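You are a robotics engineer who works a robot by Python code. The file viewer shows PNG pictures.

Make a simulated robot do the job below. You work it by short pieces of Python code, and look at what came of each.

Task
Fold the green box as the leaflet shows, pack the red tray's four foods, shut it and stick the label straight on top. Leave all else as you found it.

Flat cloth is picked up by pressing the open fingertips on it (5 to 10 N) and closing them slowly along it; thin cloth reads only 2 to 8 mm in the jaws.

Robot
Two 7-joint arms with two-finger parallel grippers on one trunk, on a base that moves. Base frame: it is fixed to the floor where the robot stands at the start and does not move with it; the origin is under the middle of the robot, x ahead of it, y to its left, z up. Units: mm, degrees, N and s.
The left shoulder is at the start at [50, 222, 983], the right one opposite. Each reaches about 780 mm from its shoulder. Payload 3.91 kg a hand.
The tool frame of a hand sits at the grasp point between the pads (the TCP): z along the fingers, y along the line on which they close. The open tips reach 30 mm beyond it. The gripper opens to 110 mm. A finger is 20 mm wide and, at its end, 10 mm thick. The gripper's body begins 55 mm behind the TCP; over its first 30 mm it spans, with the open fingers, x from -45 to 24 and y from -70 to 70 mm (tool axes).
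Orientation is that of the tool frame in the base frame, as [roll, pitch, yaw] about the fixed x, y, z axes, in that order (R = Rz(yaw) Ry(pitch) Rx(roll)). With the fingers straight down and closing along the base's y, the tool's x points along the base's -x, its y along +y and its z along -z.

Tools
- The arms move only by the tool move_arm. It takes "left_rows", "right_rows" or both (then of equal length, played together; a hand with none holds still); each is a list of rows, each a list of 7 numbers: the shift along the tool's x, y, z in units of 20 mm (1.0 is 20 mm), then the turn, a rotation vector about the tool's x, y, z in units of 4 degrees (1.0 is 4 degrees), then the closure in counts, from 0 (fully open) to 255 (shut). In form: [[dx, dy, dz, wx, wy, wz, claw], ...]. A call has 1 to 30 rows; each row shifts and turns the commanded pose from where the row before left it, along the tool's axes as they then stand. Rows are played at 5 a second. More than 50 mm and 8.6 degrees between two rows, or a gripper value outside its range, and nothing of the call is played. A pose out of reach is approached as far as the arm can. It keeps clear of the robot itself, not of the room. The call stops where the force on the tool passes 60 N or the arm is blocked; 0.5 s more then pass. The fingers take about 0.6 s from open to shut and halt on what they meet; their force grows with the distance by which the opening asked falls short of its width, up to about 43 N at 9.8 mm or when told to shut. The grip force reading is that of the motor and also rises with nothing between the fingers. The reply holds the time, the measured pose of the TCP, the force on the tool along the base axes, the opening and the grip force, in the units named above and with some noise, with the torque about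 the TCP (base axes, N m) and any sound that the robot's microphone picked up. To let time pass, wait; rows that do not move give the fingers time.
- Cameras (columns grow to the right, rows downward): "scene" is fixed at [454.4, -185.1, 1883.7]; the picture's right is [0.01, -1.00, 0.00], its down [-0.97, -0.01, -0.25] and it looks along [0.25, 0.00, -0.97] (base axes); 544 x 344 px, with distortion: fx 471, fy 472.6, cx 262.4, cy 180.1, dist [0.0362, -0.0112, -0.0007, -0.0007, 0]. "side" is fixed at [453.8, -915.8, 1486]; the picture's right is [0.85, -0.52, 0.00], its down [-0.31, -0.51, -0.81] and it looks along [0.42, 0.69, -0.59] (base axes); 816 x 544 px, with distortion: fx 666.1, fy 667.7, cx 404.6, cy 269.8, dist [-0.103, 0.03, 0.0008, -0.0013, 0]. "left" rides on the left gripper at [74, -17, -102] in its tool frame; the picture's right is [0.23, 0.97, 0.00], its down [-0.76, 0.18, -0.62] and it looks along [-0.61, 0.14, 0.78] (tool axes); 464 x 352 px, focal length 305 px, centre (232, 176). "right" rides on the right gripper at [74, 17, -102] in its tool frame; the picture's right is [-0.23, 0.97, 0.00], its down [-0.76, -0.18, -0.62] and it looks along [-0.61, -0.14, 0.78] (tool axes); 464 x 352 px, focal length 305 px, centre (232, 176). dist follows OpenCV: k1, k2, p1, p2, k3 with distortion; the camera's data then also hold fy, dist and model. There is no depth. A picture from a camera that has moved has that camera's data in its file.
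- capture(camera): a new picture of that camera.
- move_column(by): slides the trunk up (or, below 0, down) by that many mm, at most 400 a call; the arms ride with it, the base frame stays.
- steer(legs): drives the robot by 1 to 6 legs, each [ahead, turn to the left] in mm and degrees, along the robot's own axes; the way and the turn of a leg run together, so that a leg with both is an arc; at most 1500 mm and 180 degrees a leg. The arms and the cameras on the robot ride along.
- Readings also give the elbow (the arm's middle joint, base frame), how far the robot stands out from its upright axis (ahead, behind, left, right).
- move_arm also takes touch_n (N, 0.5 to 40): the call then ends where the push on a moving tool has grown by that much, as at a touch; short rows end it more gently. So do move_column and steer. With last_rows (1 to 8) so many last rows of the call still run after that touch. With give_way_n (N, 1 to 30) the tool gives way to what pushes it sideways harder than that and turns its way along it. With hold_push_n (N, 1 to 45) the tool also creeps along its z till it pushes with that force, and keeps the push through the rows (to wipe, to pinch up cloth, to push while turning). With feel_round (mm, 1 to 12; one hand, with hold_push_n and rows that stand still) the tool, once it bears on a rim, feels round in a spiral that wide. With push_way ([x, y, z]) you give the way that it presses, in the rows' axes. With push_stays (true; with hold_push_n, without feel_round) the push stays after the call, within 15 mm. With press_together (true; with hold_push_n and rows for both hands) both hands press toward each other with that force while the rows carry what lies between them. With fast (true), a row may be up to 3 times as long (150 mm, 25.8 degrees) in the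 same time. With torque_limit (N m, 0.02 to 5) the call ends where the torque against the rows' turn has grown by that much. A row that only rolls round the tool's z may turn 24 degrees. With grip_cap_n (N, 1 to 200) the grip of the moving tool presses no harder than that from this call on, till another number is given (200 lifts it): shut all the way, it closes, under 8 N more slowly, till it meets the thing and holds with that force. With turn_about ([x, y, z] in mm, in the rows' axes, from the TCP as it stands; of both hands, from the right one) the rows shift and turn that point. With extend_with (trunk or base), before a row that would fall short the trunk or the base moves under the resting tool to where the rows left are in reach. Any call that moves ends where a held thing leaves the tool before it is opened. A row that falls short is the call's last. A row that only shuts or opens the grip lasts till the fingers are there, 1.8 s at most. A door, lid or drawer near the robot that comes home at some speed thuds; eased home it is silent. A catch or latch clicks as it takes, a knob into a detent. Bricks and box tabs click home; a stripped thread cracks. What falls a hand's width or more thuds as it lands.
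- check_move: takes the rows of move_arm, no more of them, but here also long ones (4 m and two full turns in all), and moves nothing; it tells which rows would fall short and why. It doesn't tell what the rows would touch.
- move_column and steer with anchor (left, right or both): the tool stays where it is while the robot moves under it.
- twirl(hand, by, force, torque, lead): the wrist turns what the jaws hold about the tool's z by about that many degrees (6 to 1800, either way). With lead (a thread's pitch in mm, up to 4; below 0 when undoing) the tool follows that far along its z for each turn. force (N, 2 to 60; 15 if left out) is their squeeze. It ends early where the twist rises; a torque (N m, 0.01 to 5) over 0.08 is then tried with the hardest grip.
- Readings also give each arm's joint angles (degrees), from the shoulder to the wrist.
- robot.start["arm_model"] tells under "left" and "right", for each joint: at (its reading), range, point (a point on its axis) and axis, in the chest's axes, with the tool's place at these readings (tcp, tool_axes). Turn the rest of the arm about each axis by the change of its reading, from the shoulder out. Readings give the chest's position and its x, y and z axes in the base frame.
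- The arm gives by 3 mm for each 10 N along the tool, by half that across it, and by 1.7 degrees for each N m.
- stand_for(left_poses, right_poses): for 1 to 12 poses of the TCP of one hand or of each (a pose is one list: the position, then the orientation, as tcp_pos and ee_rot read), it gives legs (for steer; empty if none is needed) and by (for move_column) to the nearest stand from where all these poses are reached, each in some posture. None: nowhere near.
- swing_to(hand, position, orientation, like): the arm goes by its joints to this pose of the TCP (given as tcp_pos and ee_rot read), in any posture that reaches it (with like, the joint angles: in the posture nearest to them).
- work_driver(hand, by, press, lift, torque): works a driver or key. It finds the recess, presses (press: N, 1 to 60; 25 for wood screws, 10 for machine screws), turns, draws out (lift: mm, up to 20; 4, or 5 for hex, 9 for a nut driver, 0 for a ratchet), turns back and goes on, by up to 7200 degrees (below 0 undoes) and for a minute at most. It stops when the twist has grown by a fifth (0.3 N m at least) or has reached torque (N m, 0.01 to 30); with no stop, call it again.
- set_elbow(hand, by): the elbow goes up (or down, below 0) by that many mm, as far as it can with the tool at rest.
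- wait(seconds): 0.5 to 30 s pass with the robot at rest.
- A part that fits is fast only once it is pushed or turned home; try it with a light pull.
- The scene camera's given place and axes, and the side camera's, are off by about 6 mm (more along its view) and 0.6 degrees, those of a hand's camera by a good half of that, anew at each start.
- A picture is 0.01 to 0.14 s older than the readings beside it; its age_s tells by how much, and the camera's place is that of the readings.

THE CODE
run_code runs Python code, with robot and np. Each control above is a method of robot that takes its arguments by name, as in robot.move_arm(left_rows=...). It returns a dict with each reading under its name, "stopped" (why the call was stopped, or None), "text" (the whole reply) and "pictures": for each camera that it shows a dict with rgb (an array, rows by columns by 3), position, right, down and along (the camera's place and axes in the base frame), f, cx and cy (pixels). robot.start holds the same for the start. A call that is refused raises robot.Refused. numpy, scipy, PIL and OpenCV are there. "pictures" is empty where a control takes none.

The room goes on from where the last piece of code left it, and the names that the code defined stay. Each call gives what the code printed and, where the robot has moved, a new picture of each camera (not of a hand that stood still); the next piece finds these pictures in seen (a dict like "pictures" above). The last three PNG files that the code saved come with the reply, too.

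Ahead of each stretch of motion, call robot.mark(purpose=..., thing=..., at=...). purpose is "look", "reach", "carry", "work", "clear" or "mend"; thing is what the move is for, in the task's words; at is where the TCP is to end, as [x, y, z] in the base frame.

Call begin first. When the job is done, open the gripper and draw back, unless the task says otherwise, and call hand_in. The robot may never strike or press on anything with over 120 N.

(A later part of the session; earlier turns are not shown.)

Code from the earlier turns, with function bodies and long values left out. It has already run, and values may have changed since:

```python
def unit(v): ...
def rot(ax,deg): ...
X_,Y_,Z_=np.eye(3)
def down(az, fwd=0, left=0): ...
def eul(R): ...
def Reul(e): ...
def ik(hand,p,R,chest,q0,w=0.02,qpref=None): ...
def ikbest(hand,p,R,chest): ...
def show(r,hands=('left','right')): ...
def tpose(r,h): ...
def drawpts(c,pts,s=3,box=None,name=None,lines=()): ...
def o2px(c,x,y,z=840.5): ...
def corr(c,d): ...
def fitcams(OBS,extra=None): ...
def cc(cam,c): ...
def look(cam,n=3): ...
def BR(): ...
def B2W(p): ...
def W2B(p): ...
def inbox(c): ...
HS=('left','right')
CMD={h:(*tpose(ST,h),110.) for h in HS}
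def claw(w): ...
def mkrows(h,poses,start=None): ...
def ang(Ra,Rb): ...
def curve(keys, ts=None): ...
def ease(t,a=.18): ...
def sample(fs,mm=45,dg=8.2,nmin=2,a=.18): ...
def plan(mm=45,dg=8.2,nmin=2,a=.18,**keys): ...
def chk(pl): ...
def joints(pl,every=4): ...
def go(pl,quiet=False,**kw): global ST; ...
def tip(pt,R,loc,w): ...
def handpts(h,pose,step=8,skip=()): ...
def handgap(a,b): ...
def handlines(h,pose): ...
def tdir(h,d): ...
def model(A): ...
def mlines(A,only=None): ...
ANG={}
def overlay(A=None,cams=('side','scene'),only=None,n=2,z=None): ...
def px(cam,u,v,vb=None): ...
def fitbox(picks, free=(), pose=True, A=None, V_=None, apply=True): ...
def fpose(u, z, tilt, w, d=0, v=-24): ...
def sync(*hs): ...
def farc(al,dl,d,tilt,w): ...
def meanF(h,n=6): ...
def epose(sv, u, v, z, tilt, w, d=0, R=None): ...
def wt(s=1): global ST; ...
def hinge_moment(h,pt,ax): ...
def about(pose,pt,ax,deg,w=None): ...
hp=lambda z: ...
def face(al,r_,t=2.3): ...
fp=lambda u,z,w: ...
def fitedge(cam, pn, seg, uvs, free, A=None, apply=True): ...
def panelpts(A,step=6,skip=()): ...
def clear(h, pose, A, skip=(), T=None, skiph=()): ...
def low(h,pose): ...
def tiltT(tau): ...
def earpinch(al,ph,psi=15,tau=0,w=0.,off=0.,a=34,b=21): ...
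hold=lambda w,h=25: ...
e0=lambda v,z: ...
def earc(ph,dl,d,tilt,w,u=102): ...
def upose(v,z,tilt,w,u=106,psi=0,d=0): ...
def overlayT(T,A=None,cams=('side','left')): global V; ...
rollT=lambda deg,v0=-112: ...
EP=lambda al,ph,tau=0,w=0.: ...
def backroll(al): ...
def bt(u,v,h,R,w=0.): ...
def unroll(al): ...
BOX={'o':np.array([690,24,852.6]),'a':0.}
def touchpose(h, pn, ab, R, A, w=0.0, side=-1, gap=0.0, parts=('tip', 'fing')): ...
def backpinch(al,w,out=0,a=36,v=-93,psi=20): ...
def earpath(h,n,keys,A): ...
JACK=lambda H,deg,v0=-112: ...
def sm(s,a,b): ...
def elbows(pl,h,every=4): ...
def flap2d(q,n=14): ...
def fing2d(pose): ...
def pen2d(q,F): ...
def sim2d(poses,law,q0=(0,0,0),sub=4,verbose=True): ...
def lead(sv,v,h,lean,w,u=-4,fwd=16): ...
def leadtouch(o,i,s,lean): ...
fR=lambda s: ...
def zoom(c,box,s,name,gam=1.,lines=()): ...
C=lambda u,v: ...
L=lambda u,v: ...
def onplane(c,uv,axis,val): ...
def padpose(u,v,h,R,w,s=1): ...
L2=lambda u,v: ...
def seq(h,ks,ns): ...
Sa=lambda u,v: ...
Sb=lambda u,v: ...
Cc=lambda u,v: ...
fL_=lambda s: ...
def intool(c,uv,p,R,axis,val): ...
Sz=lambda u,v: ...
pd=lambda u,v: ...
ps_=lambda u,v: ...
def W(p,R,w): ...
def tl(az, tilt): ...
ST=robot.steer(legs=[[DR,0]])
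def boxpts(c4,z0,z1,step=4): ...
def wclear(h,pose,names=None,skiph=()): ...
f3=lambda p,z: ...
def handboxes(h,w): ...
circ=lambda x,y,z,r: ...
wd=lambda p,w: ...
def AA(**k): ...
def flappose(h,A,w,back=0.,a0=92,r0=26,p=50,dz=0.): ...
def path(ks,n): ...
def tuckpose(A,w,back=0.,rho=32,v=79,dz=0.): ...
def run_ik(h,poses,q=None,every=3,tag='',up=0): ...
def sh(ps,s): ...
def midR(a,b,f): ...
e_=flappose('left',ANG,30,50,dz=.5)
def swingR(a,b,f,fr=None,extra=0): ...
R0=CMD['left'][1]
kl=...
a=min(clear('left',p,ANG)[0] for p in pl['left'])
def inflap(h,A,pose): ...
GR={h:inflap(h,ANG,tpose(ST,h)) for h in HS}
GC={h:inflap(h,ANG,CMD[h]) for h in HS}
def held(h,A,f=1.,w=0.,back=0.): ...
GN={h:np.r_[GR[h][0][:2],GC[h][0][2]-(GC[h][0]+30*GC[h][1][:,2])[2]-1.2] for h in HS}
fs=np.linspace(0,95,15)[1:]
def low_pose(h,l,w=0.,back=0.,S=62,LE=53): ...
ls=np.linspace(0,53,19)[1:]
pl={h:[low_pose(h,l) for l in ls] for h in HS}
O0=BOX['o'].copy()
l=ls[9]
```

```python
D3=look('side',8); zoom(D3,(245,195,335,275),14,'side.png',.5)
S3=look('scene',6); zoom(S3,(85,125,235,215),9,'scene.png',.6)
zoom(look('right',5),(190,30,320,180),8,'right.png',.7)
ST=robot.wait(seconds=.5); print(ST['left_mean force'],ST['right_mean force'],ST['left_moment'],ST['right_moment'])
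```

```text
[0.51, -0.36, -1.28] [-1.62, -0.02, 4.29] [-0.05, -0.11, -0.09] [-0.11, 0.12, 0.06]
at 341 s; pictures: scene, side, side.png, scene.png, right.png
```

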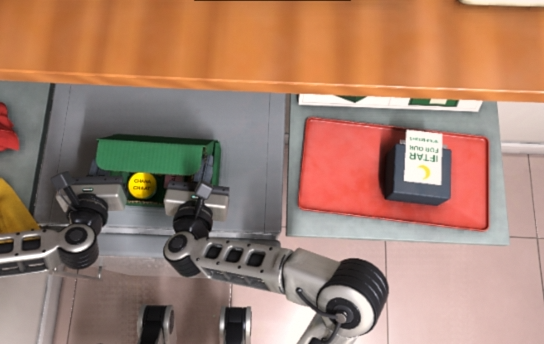

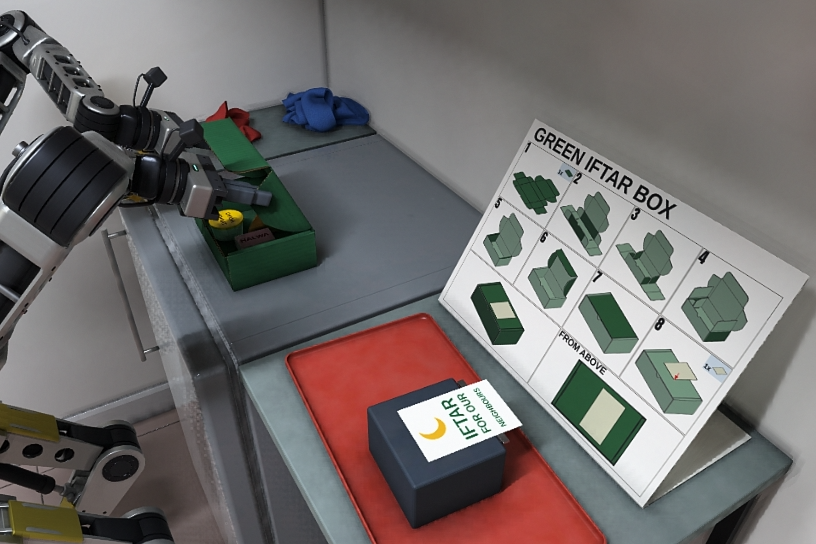

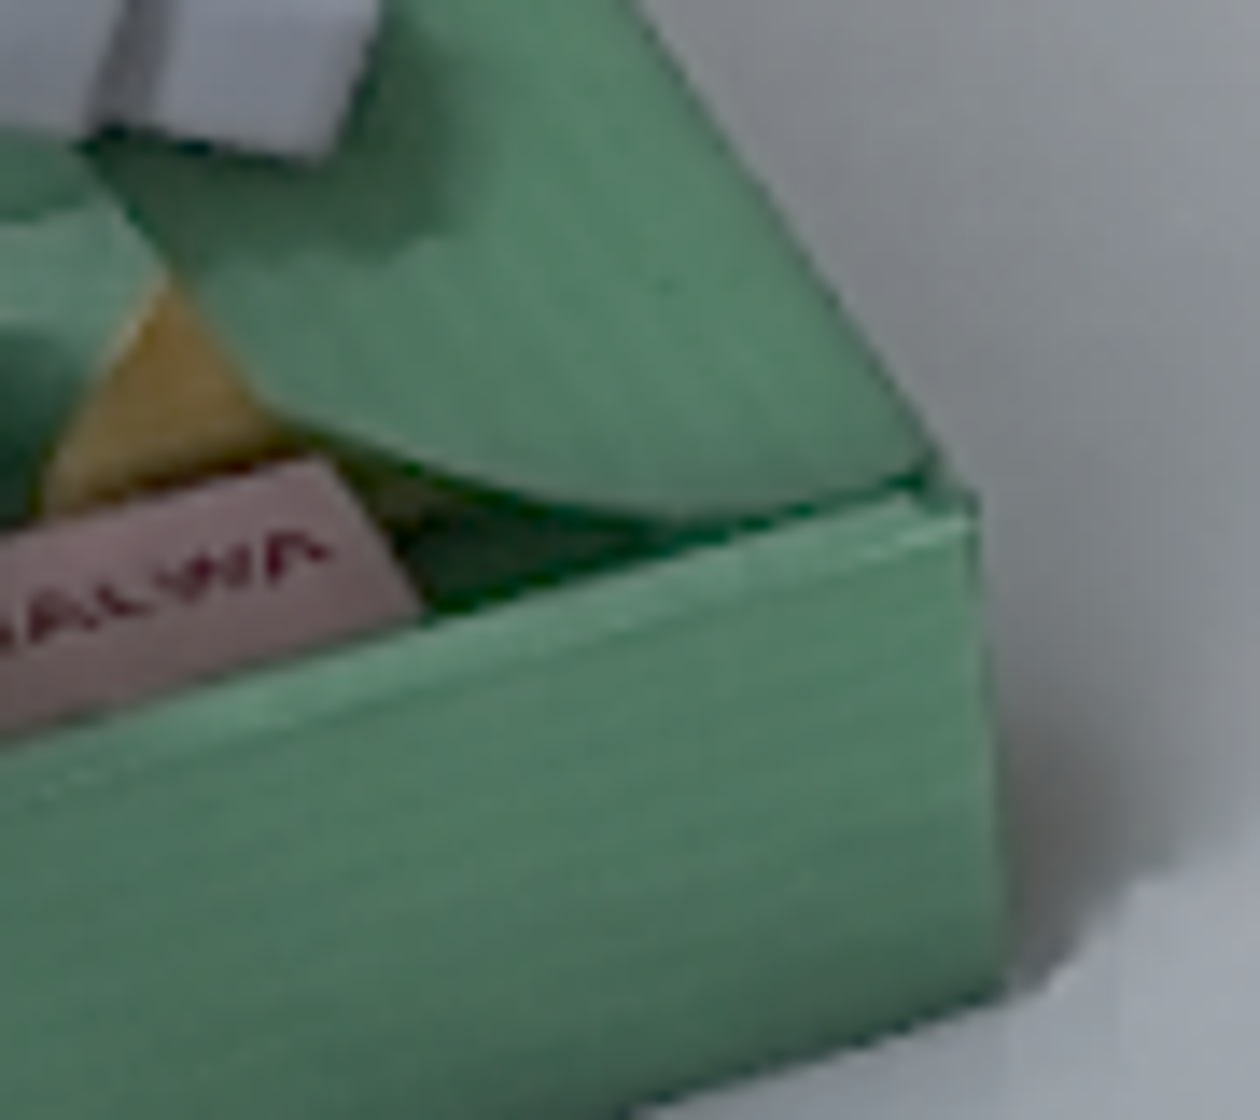

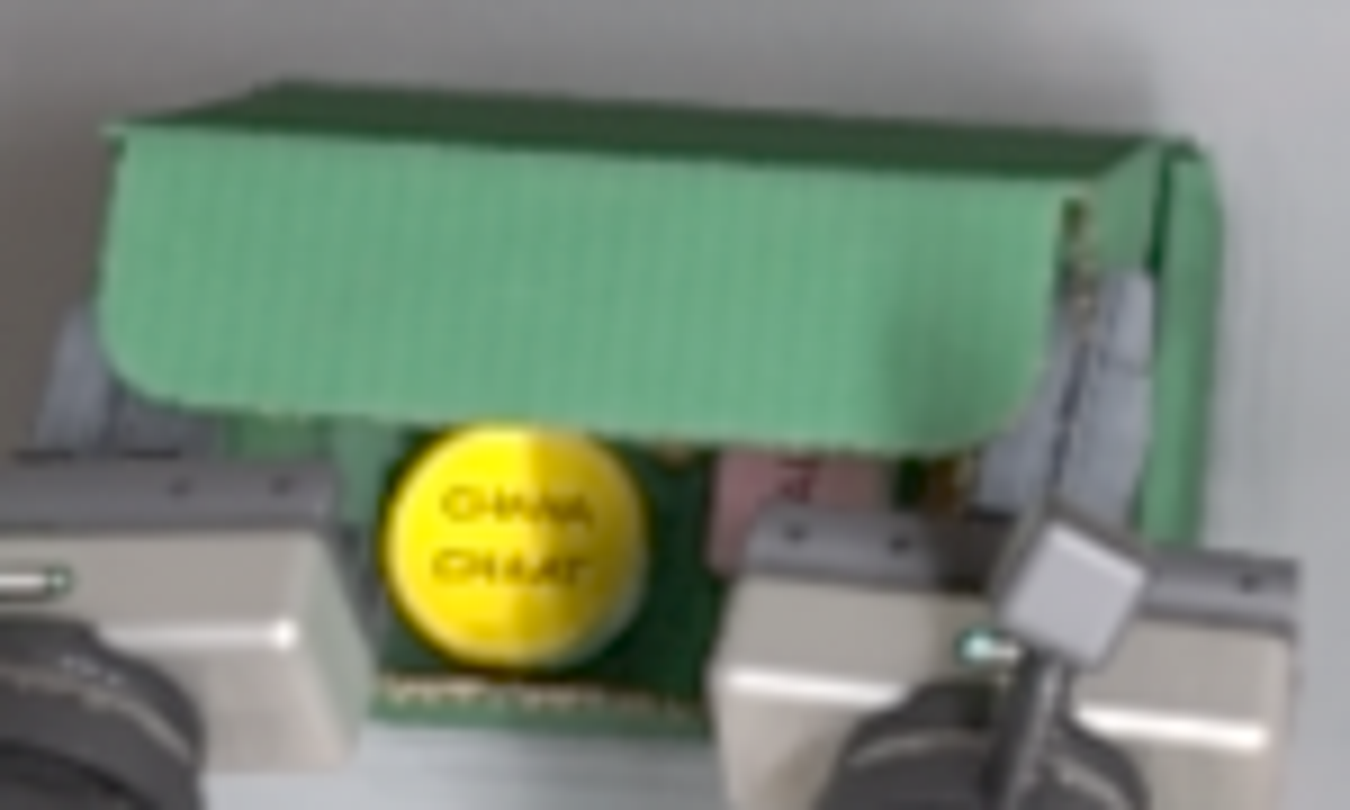

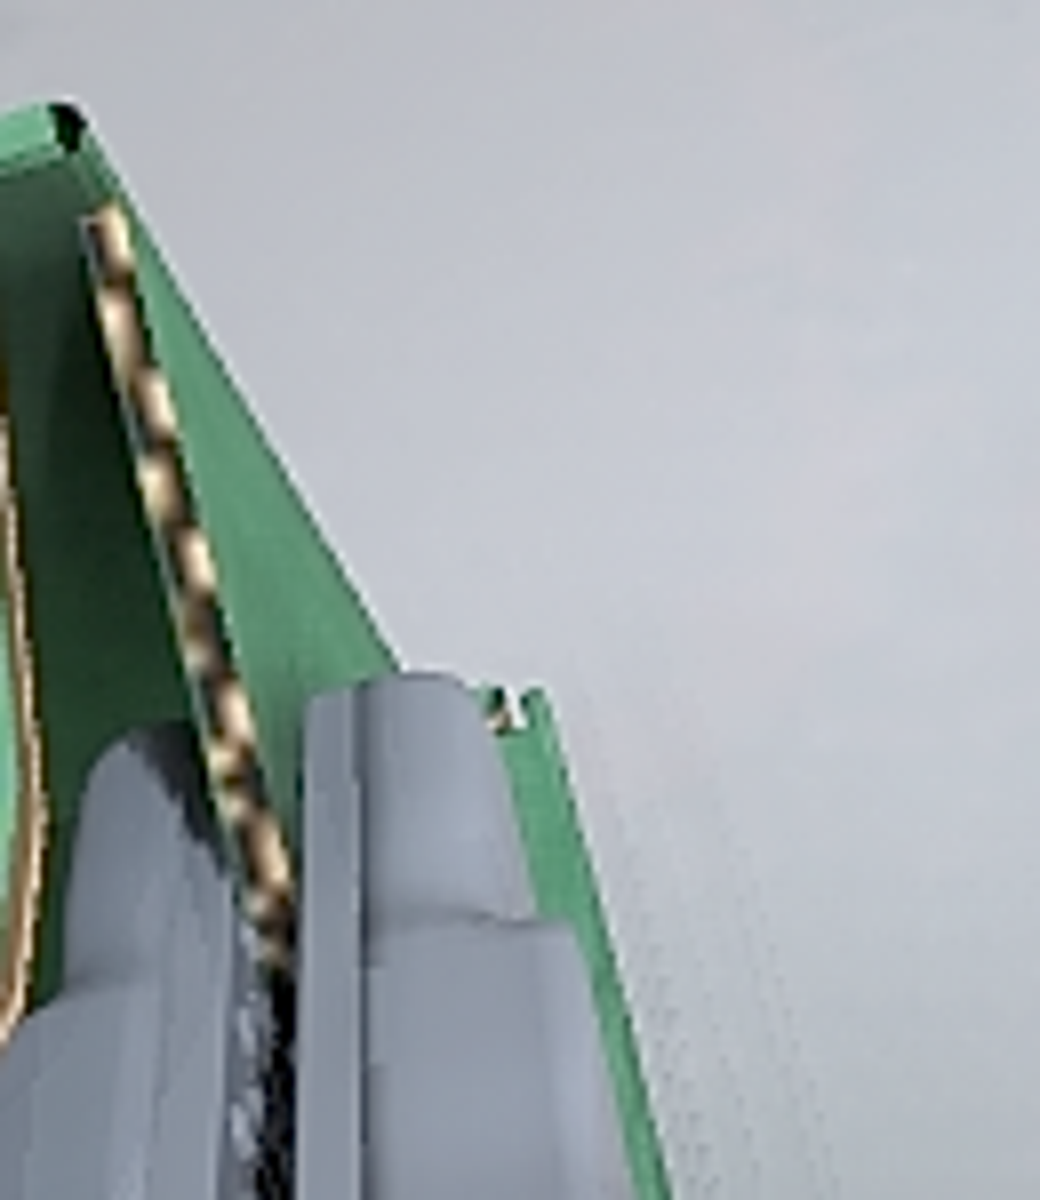

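```python
go({h:[(p[0]+[0,0,.8 if h=='right' else 0],p[1],p[2]) for p in v[10:]] for h,v in pl.items()})
BOX['o']=O0+BR()@[62,0,0]; ANG.update(lid=53,fL=90,fR=90)
V=overlay(cams=('side','scene','left'),only=('lid','tuck','fL','fR','B','F','sL','sR','oR'))
```

```text
err left [-2.4 -0.7  2.3] 0.3
  err right [-3.1 -0.5  2.4] 0.4
t 343.2 stopped: None
  left [712.9 124.3 962.9] [179.8 -88.6  -0.9] F [-1.3 -0.5 -1.5] M [-0.04 -0.24 -0.13] w 2.0 g 43.0 q [ 140.   17. -147.  135. -164.   83.  145.]
  right [705.5 -79.8 960.1] [-174.2  -88.5   -7.1] F [ 0.2 -0.9  5.6] M [-0.09  0.09 -0.07] w 2.0 g 42.8 q [ 132.   13. -134.  132. -157.   92.  138.]
  chest [231.7, 0.4, 984.6] ["left joints allow a turn about the tool's z of: [310.0, -30.0]", "right joints allow a turn about the tool's z of: [50.0, -330.0]", 'stops so far: 1']
at 343 s; pictures: scene, right, left, side, side.png, scene.png, left.png
```

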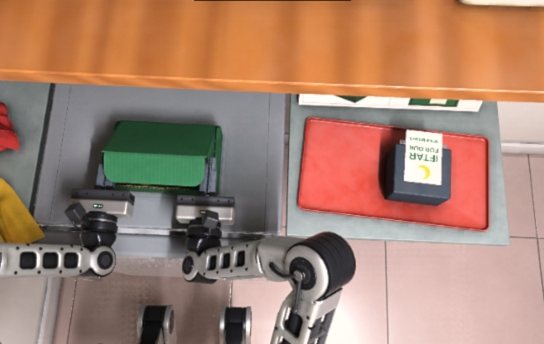

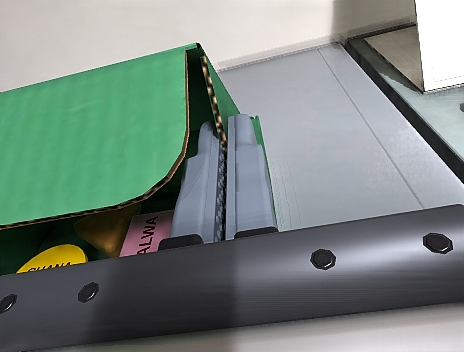

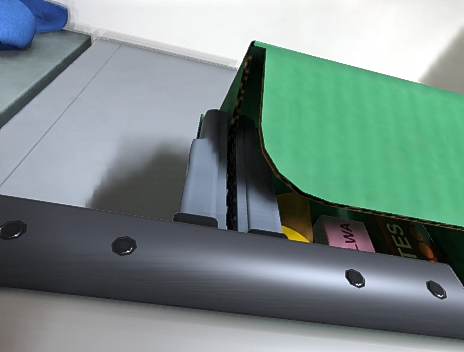

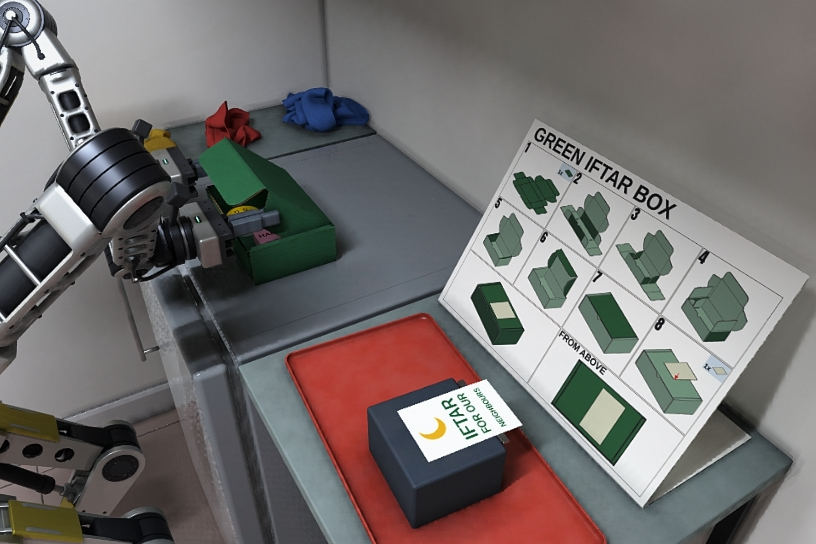

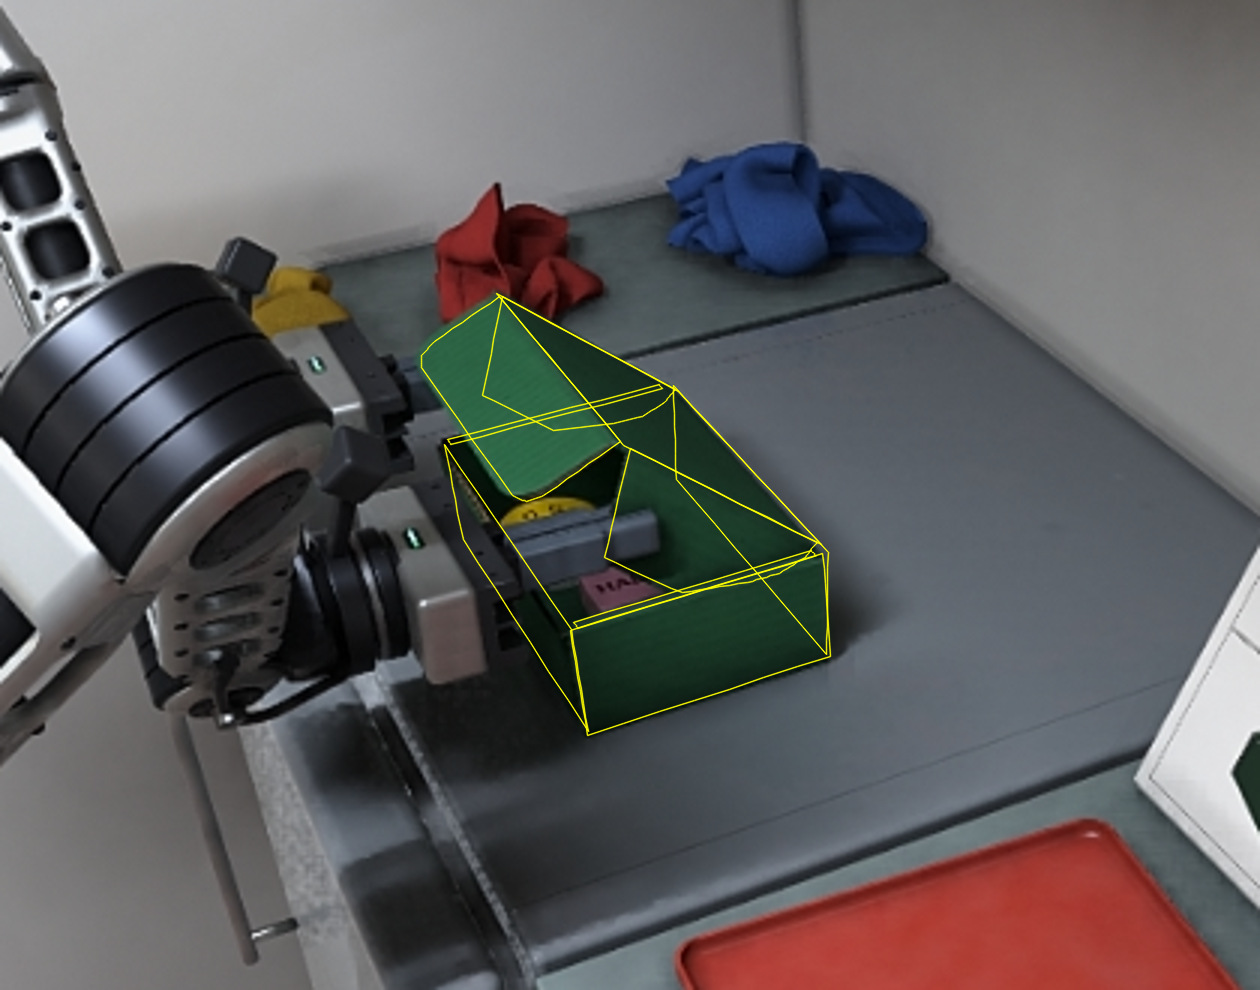

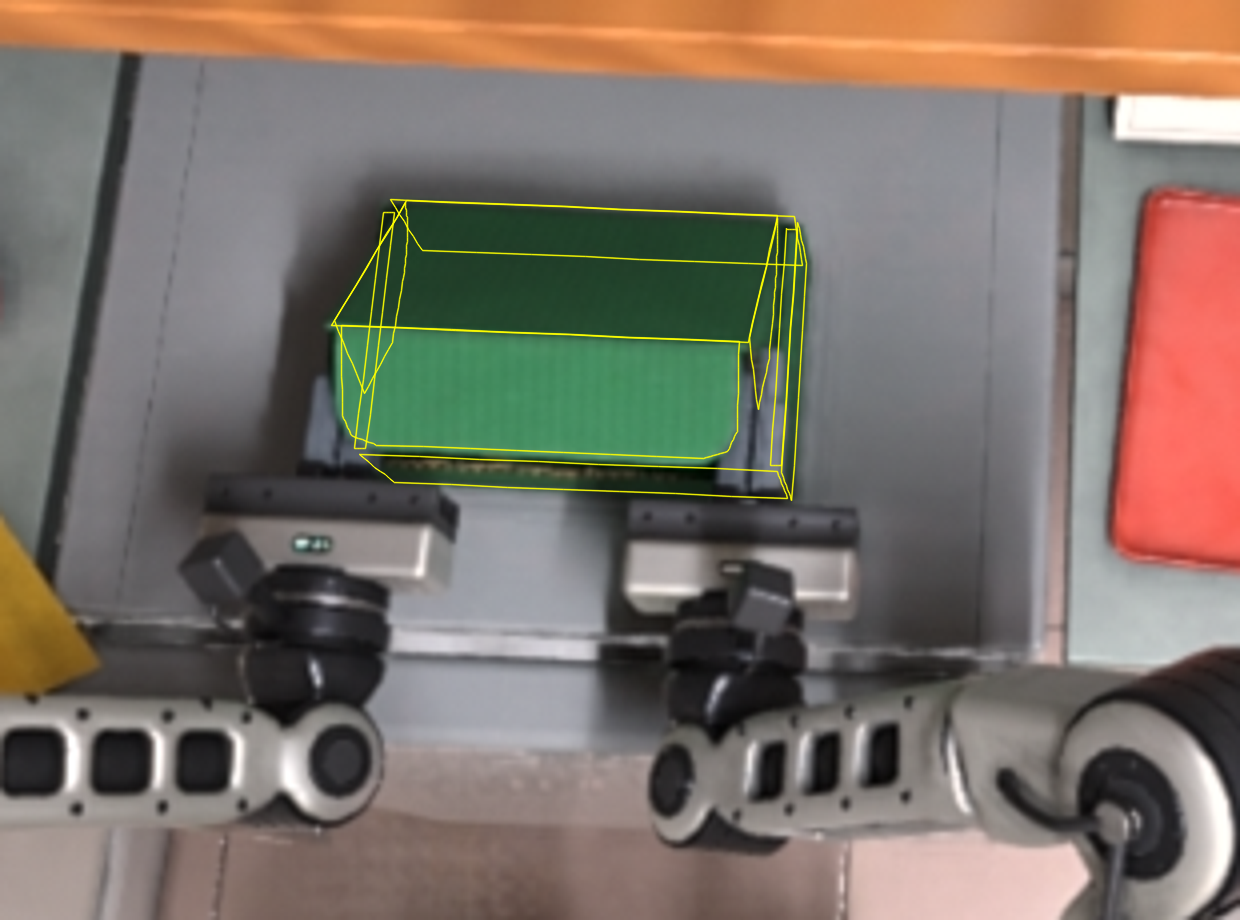

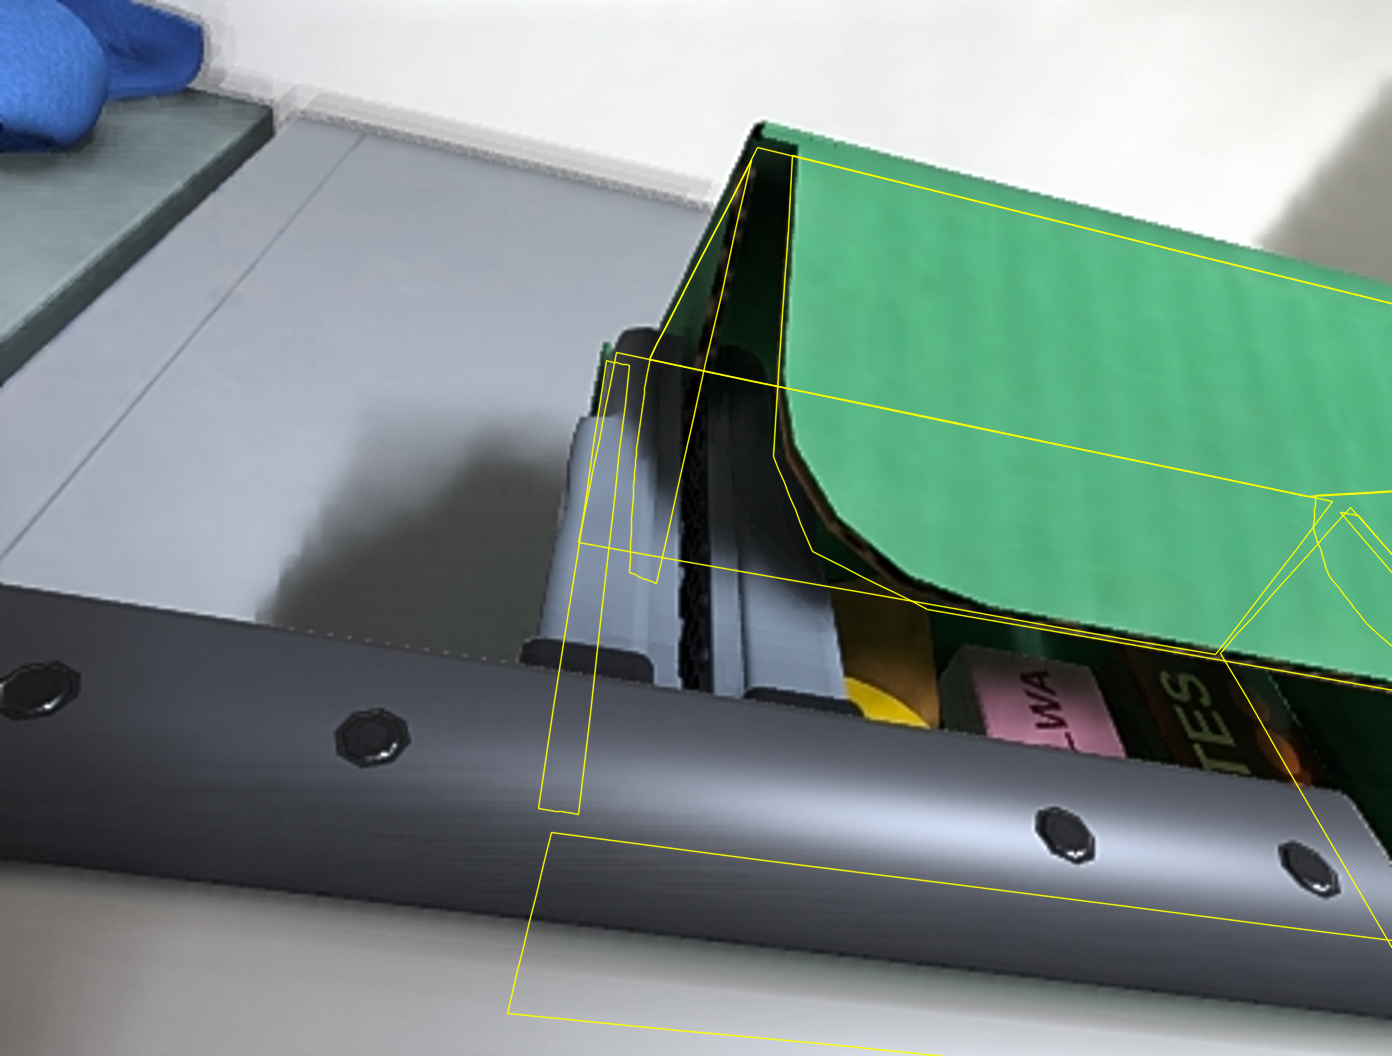

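```python
BOX['o']+=[-2,1,0]; ANG['lid']=52.3
p0,R0,_=CMD['left']; Rb=BR().T@R0; t0=W2B(p0+30*R0[:,2]); print(t0.round(1))
RL=down(0,12,0)
def lidpose(h,a,v,R,A,w,gap=0.):
    # near corner of the fingertips on the lid's outer face at distance a from the hinge
    model(A); Rf,t=model.FR['lid']; c=Rf@[a,v,-2.3-gap]+t
    return bt(*(c+10*R[:,0]),R,w)
kl=[bt(*(t0+[-18,1.5,0]),Rb,20),bt(*(t0+[-41,6,0]),rot(Y_,2)@Rb,20),bt(*(t0+[-44,45,8]),rot(Y_,12)@Rb,22),bt(-15,150,165,down(0,52,0),30),bt(30,75,168,down(0,24,0),38),lidpose('left',50,6,RL,ANG,40,32),lidpose('left',50,4,RL,ANG,40,8)]
old=CMD['left']; CMD['left']=wd(old,18)
pl=plan(left=kl,mm=28); CMD['left']=old; chk(pl)
A2=AA(fL=87)
for i,p in enumerate(pl['left']):
    if i%2==0 or i<8: print(i,W2B(p[0]+30*p[1][:,2]).round(),clear('left',p,A2)[:2],handgap(p,CMD['right']).round())
run_ik('left',pl['left'],every=5);
```

```text
[ -9.8 101.2 107.1]
28 rows: left hand would fall short: row 5, 6 (row 5: joint 4, 5 at its end (1 is at the shoulder); short by 6.0 mm and 1.0 degrees; another posture of the arm reaches the last pose; with extend_with the robot looks for a place from which the rows are in reach)
0 [-12. 101. 107.] [(4.0, 'fL', 'fing'), (12.7, 'tuck', 'fing')] 83.0
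1 [-19. 102. 107.] [(5.0, 'fL', 'tip'), (12.8, 'tuck', 'fing')] 83.0
2 [-30. 103. 107.] [(6.4, 'fL', 'tip'), (13.1, 'tuck', 'fing')] 84.0
3 [-48. 106. 107.] [(9.5, 'fL', 'tip'), (13.0, 'tuck', 'fing')] 87.0
4 [-52. 115. 108.] [(8.1, 'fL', 'tip'), (12.2, 'tuck', 'fing')] 96.0
5 [-53. 135. 111.] [(14.3, 'fL', 'tip'), (17.2, 'tuck', 'fing')] 117.0
6 [-54. 146. 115.] [(24.1, 'fL', 'tip'), (24.5, 'tuck', 'fing')] 127.0
7 [-52. 147. 122.] [(22.8, 'tuck', 'fing'), (25.6, 'fL', 'tip')] 129.0
8 [-47. 148. 132.] [(22.3, 'tuck', 'fing'), (25.8, 'fL', 'tip')] 130.0
10 [-31. 149. 152.] [(23.4, 'fL', 'tip'), (23.8, 'lid', 'tip')] 138.0
12 [-16. 150. 165.] [(21.8, 'fL', 'tip'), (22.8, 'lid', 'tip')] 148.0
14 [ -4. 142. 167.] [(17.7, 'fL', 'tip'), (17.7, 'lid', 'tip')] 149.0
16 [  8. 120. 168.] [(19.8, 'lid', 'tip'), (21.3, 'fL', 'tip')] 143.0
18 [ 21.  92. 169.] [(29.0, 'lid', 'tip'), (31.4, 'fL', 'tip')] 139.0
20 [ 38.  62. 165.] [(38.4, 'lid', 'tip'), (41.0, 'fL', 'tip')] 137.0
22 [ 62.  21. 144.] [(39.8, 'lid', 'tip'), (65.1, 'fL', 'tip')] 110.0
24 [ 69.   6. 123.] [(29.0, 'lid', 'tip'), (57.2, 'B', 'tip')] 96.0
26 [ 56.   4. 110.] [(10.3, 'lid', 'tip'), (39.4, 'tuck', 'body')] 82.0
 left 0 el [ 479.  297. 1196.] wr [523. 126. 968.] [ 140.   17. -146.  135. -163.   83.  144.] 2.1
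 left 1 el [ 477.  297. 1197.] wr [516. 127. 967.] [ 141.   17. -146.  137. -163.   84.  145.] 1.5
 left 4 el [ 460.  325. 1201.] wr [489. 139. 982.] [ 144.   22. -144.  143. -160.   83.  141.] 5.5
 left 5 el [ 441.  375. 1185.] wr [ 495.  158. 1004.] [ 145.   33. -142.  143. -157.   76.  129.] 10.1
 left 6 el [ 422.  410. 1169.] wr [ 496.  171. 1025.] [ 146.   42. -138.  143. -151.   71.  119.] 7.6
 left 10 el [ 385.  412. 1190.] wr [ 534.  176. 1114.] [ 157.   42. -135.  129. -115.   55.   92.] 0.0
 left 15 el [ 424.  373. 1199.] wr [ 616.  158. 1188.] [ 149.   33. -127.  103.  -79.   61.   61.] 0.0
 left 20 el [ 497.  275. 1184.] wr [ 712.   86. 1223.] [ 135.   13. -119.   67.  -59.   79.   44.] 0.0
 left 25 el [ 538.  193. 1134.] wr [ 770.   27. 1183.] [ 122.   -2. -118.   42.  -55.   87.   37.] 0.0
 left 27 el [ 536.  203. 1139.] wr [ 762.   27. 1176.] [ 123.   -0. -118.   47.  -56.   85.   40.] 0.0
at 343 s; pictures: scene, side
```

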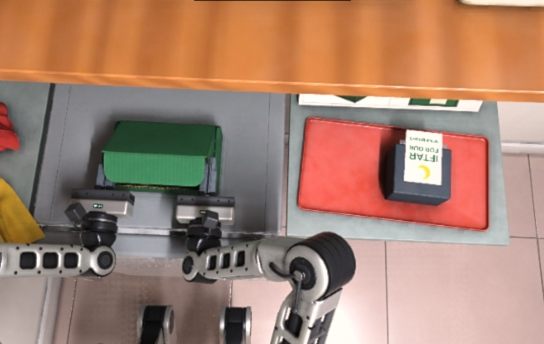

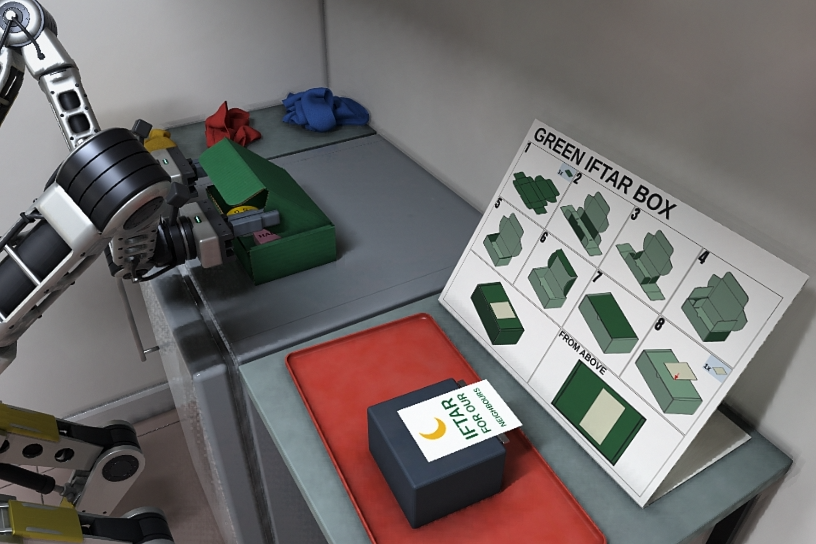

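```python
kl=[bt(*(t0+[-18,1.5,0]),Rb,20),bt(*(t0+[-39,6,-1]),rot(Z_,3)@rot(Y_,3)@Rb,20),bt(*(t0+[-41,42,4]),rot(Z_,14)@rot(Y_,11)@Rb,22),bt(-15,148,160,rot(Z_,10)@down(0,52,0),30),bt(30,75,166,down(0,24,0),38),lidpose('left',50,6,RL,ANG,40,30),lidpose('left',50,4,RL,ANG,40,9)]
old=CMD['left']; CMD['left']=wd(old,18)
pl=plan(left=kl,mm=30); CMD['left']=old
r=robot.check_move(left_rows=mkrows('left',pl['left'][:30])); print(len(pl['left']),r['text'])
a=min(clear('left',p,A2)[0] for p in pl['left']); print(a,min(handgap(p,CMD['right']) for p in pl['left']))
assert 'every row' in r['text'] and a[0]>3
robot.mark(purpose='clear',thing='green box left lid flap',at=list(map(float,kl[2][0])))
go({'left':[wd(CMD['left'],18)]}); show(ST,('right',))
robot.mark(purpose='reach',thing='green box lid',at=list(map(float,lidpose('left',50,4,RL,ANG,40,0)[0])))
go(pl); show(ST,('right',))
V=overlay(A2,cams=('side','left'),only=('lid','tuck','fL','fR','B','F','sL','sR','oR'))
```

```text
28 every row is in reach
(3.8, 'fL', 'tip') 81.25512632222807
  err left [-2.4 -0.2  1.9] 0.4
t 343.8 stopped: None
  left [712.9 124.8 962.5] [178.6 -88.7   0.5] F [ 0.3  0.4 -0.9] M [0.01 0.04 0.01] w 17.9 g 0.0 q [ 140.   17. -147.  135. -165.   84.  145.]
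  chest [231.9, 0.5, 984.5] ["left joints allow a turn about the tool's z of: [310.0, -30.0]", 'stops so far: 1']
t 343.8 stopped: None
  right [705.4 -79.4 959.7] [175.8 -88.7   3.2] F [0.5 0.9 1.6] M [-0.16 -0.09 -0.04] w 2.0 g 43.2 q [ 132.   13. -134.  132. -157.   92.  138.]
  chest [231.9, 0.5, 984.5] ["left joints allow a turn about the tool's z of: [310.0, -30.0]", 'stops so far: 1']
  err left [-1.7  0.3  2. ] 0.2
t 349.8 stopped: None
  left [799.9  26.6 992.4] [179.9 -12.   -1.1] F [-0.3  0.   1.2] M [-0.02  0.   -0.01] w 39.8 g 0.1 q [ 120.    2. -108.   48.  -65.   89.   42.]
  chest [232.8, -1.5, 985.6] ["left joints allow a turn about the tool's z of: [210.0, -140.0]", 'stops so far: 1']
t 349.8 stopped: None
  right [705.3 -79.7 959.8] [179.4 -88.6  -0.5] F [-0.4  1.2  3.4] M [-0.13 -0.14  0.  ] w 2.0 g 43.0 q [ 132.   13. -134.  132. -157.   92.  137.]
  chest [232.8, -1.5, 985.6] ["left joints allow a turn about the tool's z of: [210.0, -140.0]", 'stops so far: 1']
at 350 s; pictures: scene, right, left, side, side.png, left.png
```

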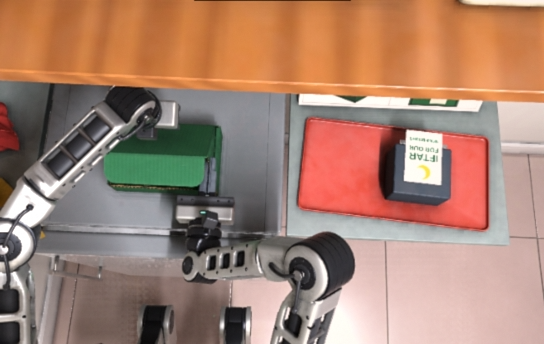

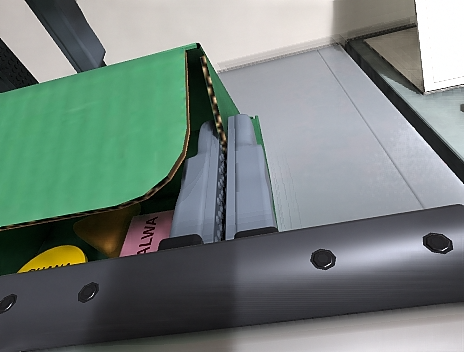

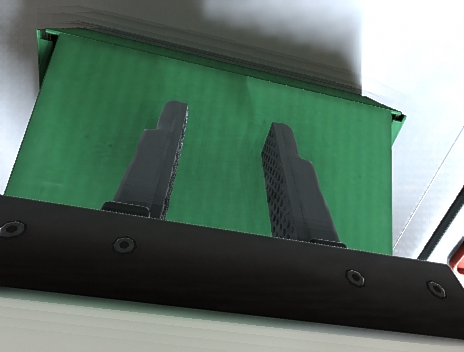

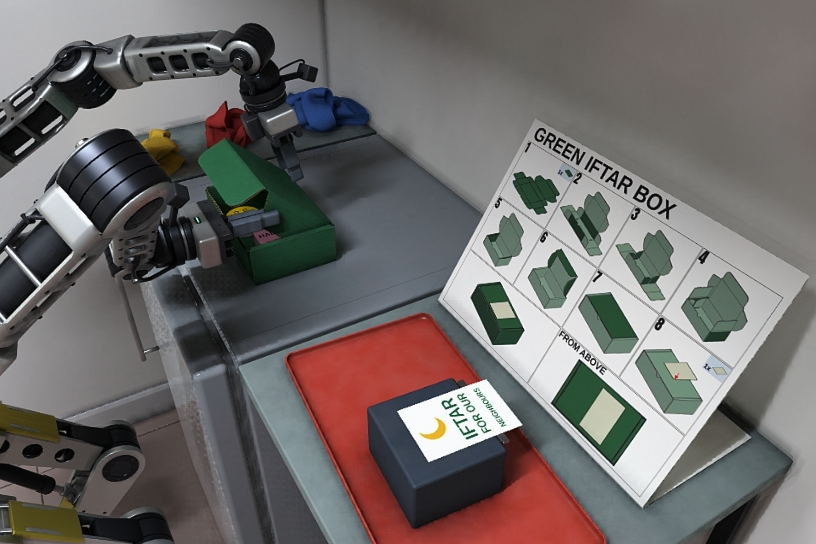

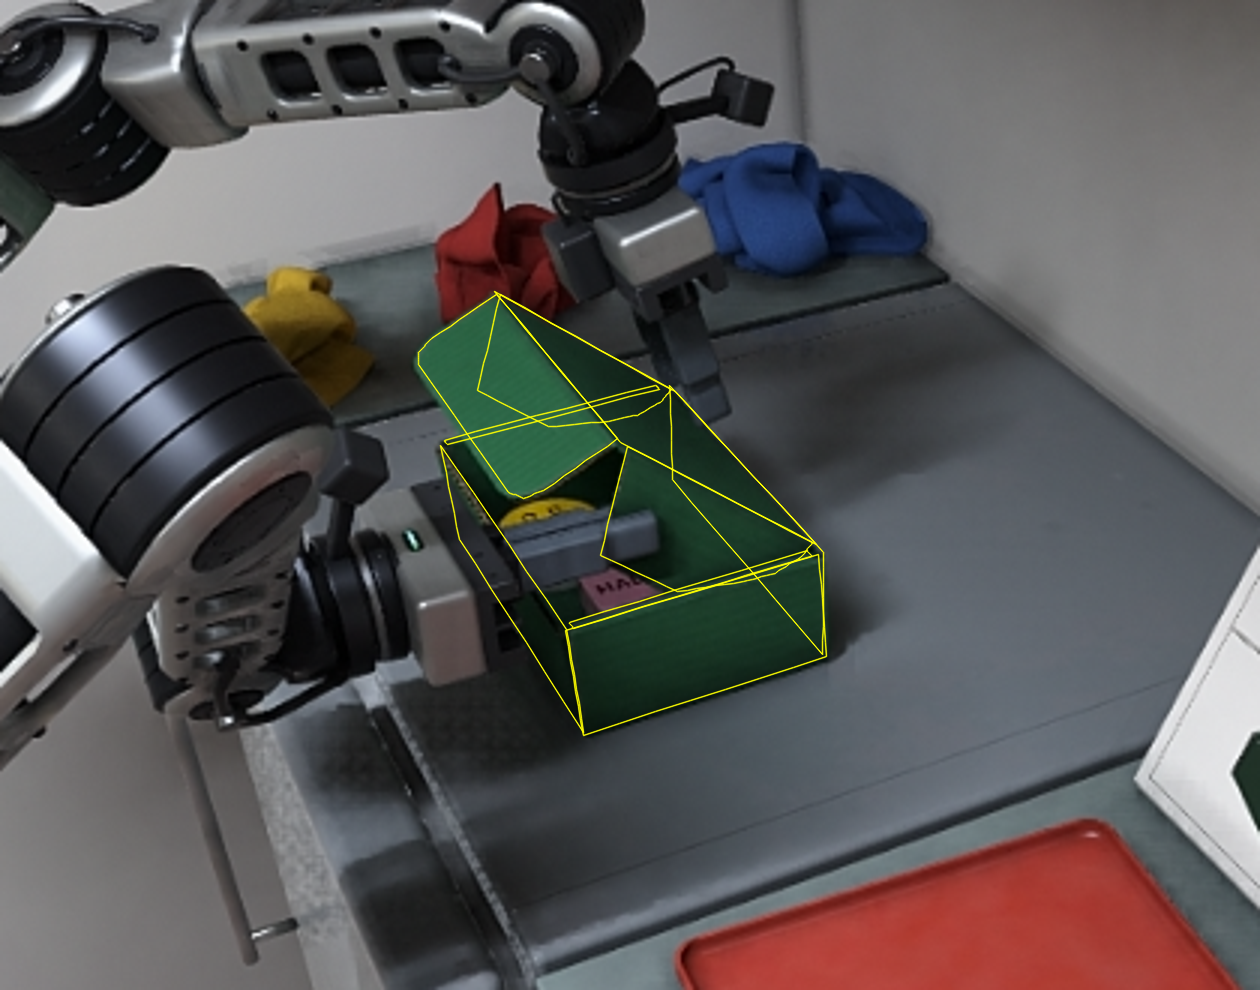

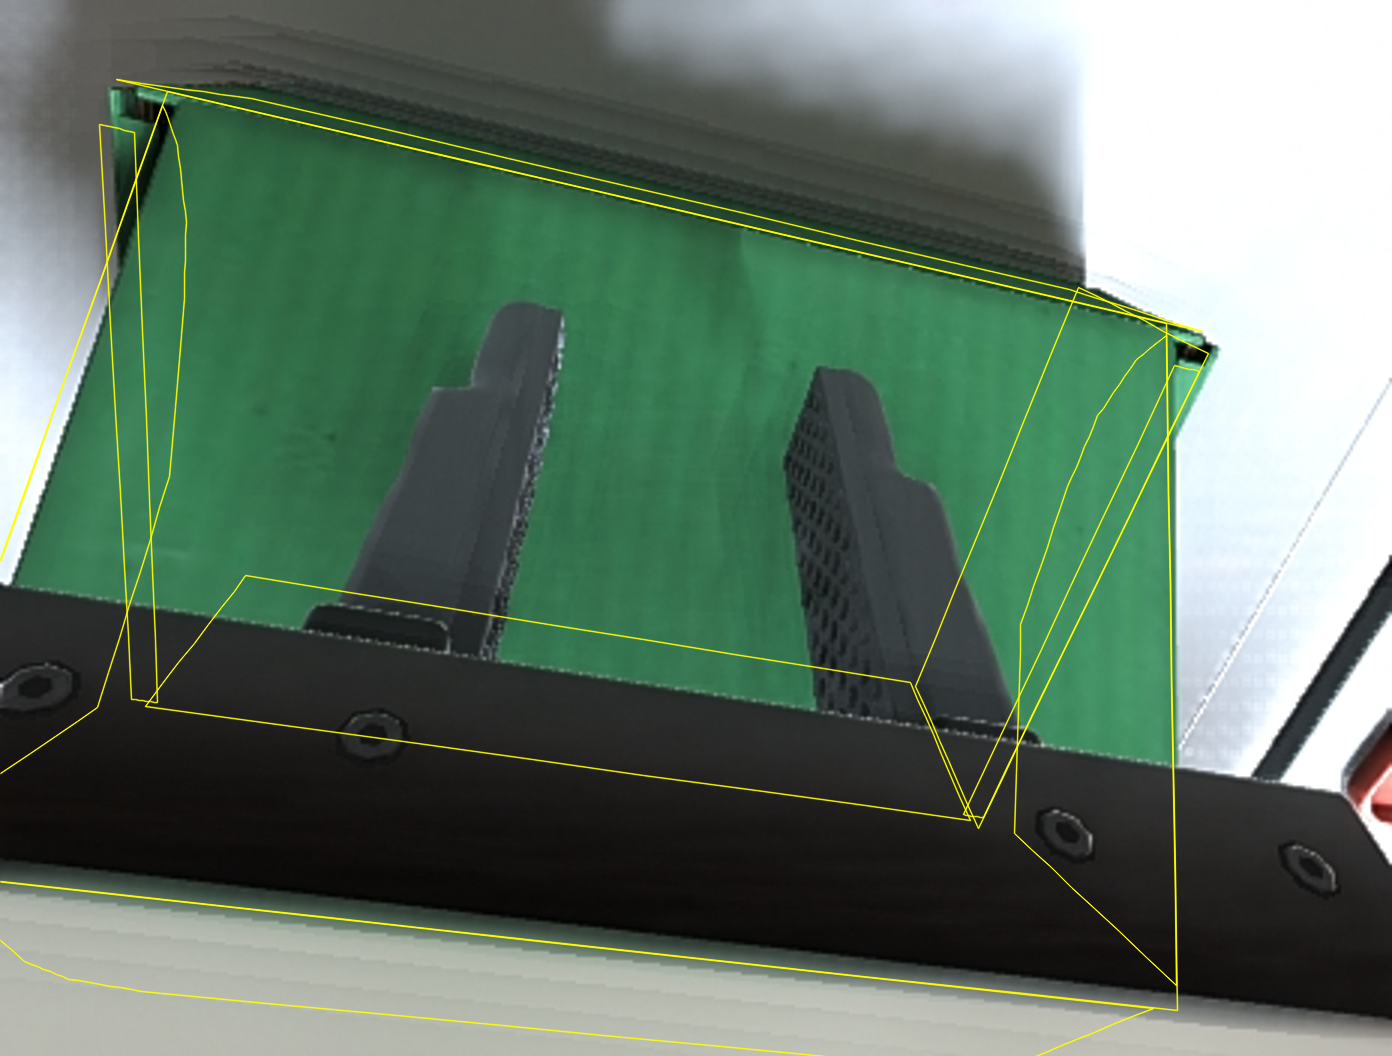

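```python
BOX['o']+=[0,-1.5,0]
robot.mark(purpose='work',thing='green box lid',at=list(map(float,lidpose('left',50,2,RL,ANG,40,0)[0])))
tg=lidpose('left',52,2,RL,ANG,40,0); tg=(tg[0]+[1,0,-6],tg[1],tg[2])
go({'left':seq('left',[tg],[4])},touch_n=4); show(ST,('right',))
wt(.5); print(ST['left_mean force'],ST['right_mean force'])
pL,RLm=tpose(ST,'left'); cn=W2B(pL+RLm@[-10,0,30]); model(ANG); Rf,t=model.FR['lid']; print('corner in lid frame',(Rf.T@(cn-t)).round(1), 'cmd-meas',(CMD['left'][0]-pL).round(1))
```

```text
err left [-1.1 -0.6  2.6] 0.4
t 350.9 stopped: None
  left [794.   22.3 981.7] [179.9 -12.4  -1.1] F [ 1.5 -0.2  2.7] M [ 0.03 -0.07 -0.05] w 39.8 g 0.1 q [ 120.    3. -108.   52.  -65.   87.   45.]
  chest [232.8, -1.5, 985.7] ["left joints allow a turn about the tool's z of: [220.0, -130.0]", 'stops so far: 1']
t 350.9 stopped: None
  right [705.2 -79.7 959.7] [179.8 -88.6  -0.8] F [-0.8  0.2  2.1] M [-0.15 -0.12  0.02] w 2.0 g 42.6 q [ 132.   13. -134.  132. -157.   92.  138.]
  chest [232.8, -1.5, 985.7] ["left joints allow a turn about the tool's z of: [220.0, -130.0]", 'stops so far: 1']
[2.09, -0.26, 2.89] [-0.72, 1.1, 2.09]
corner in lid frame [49.5  1.2  0.3] cmd-meas [ 1.2  0.7 -2.5]
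at 351 s; pictures: scene, left, side
```

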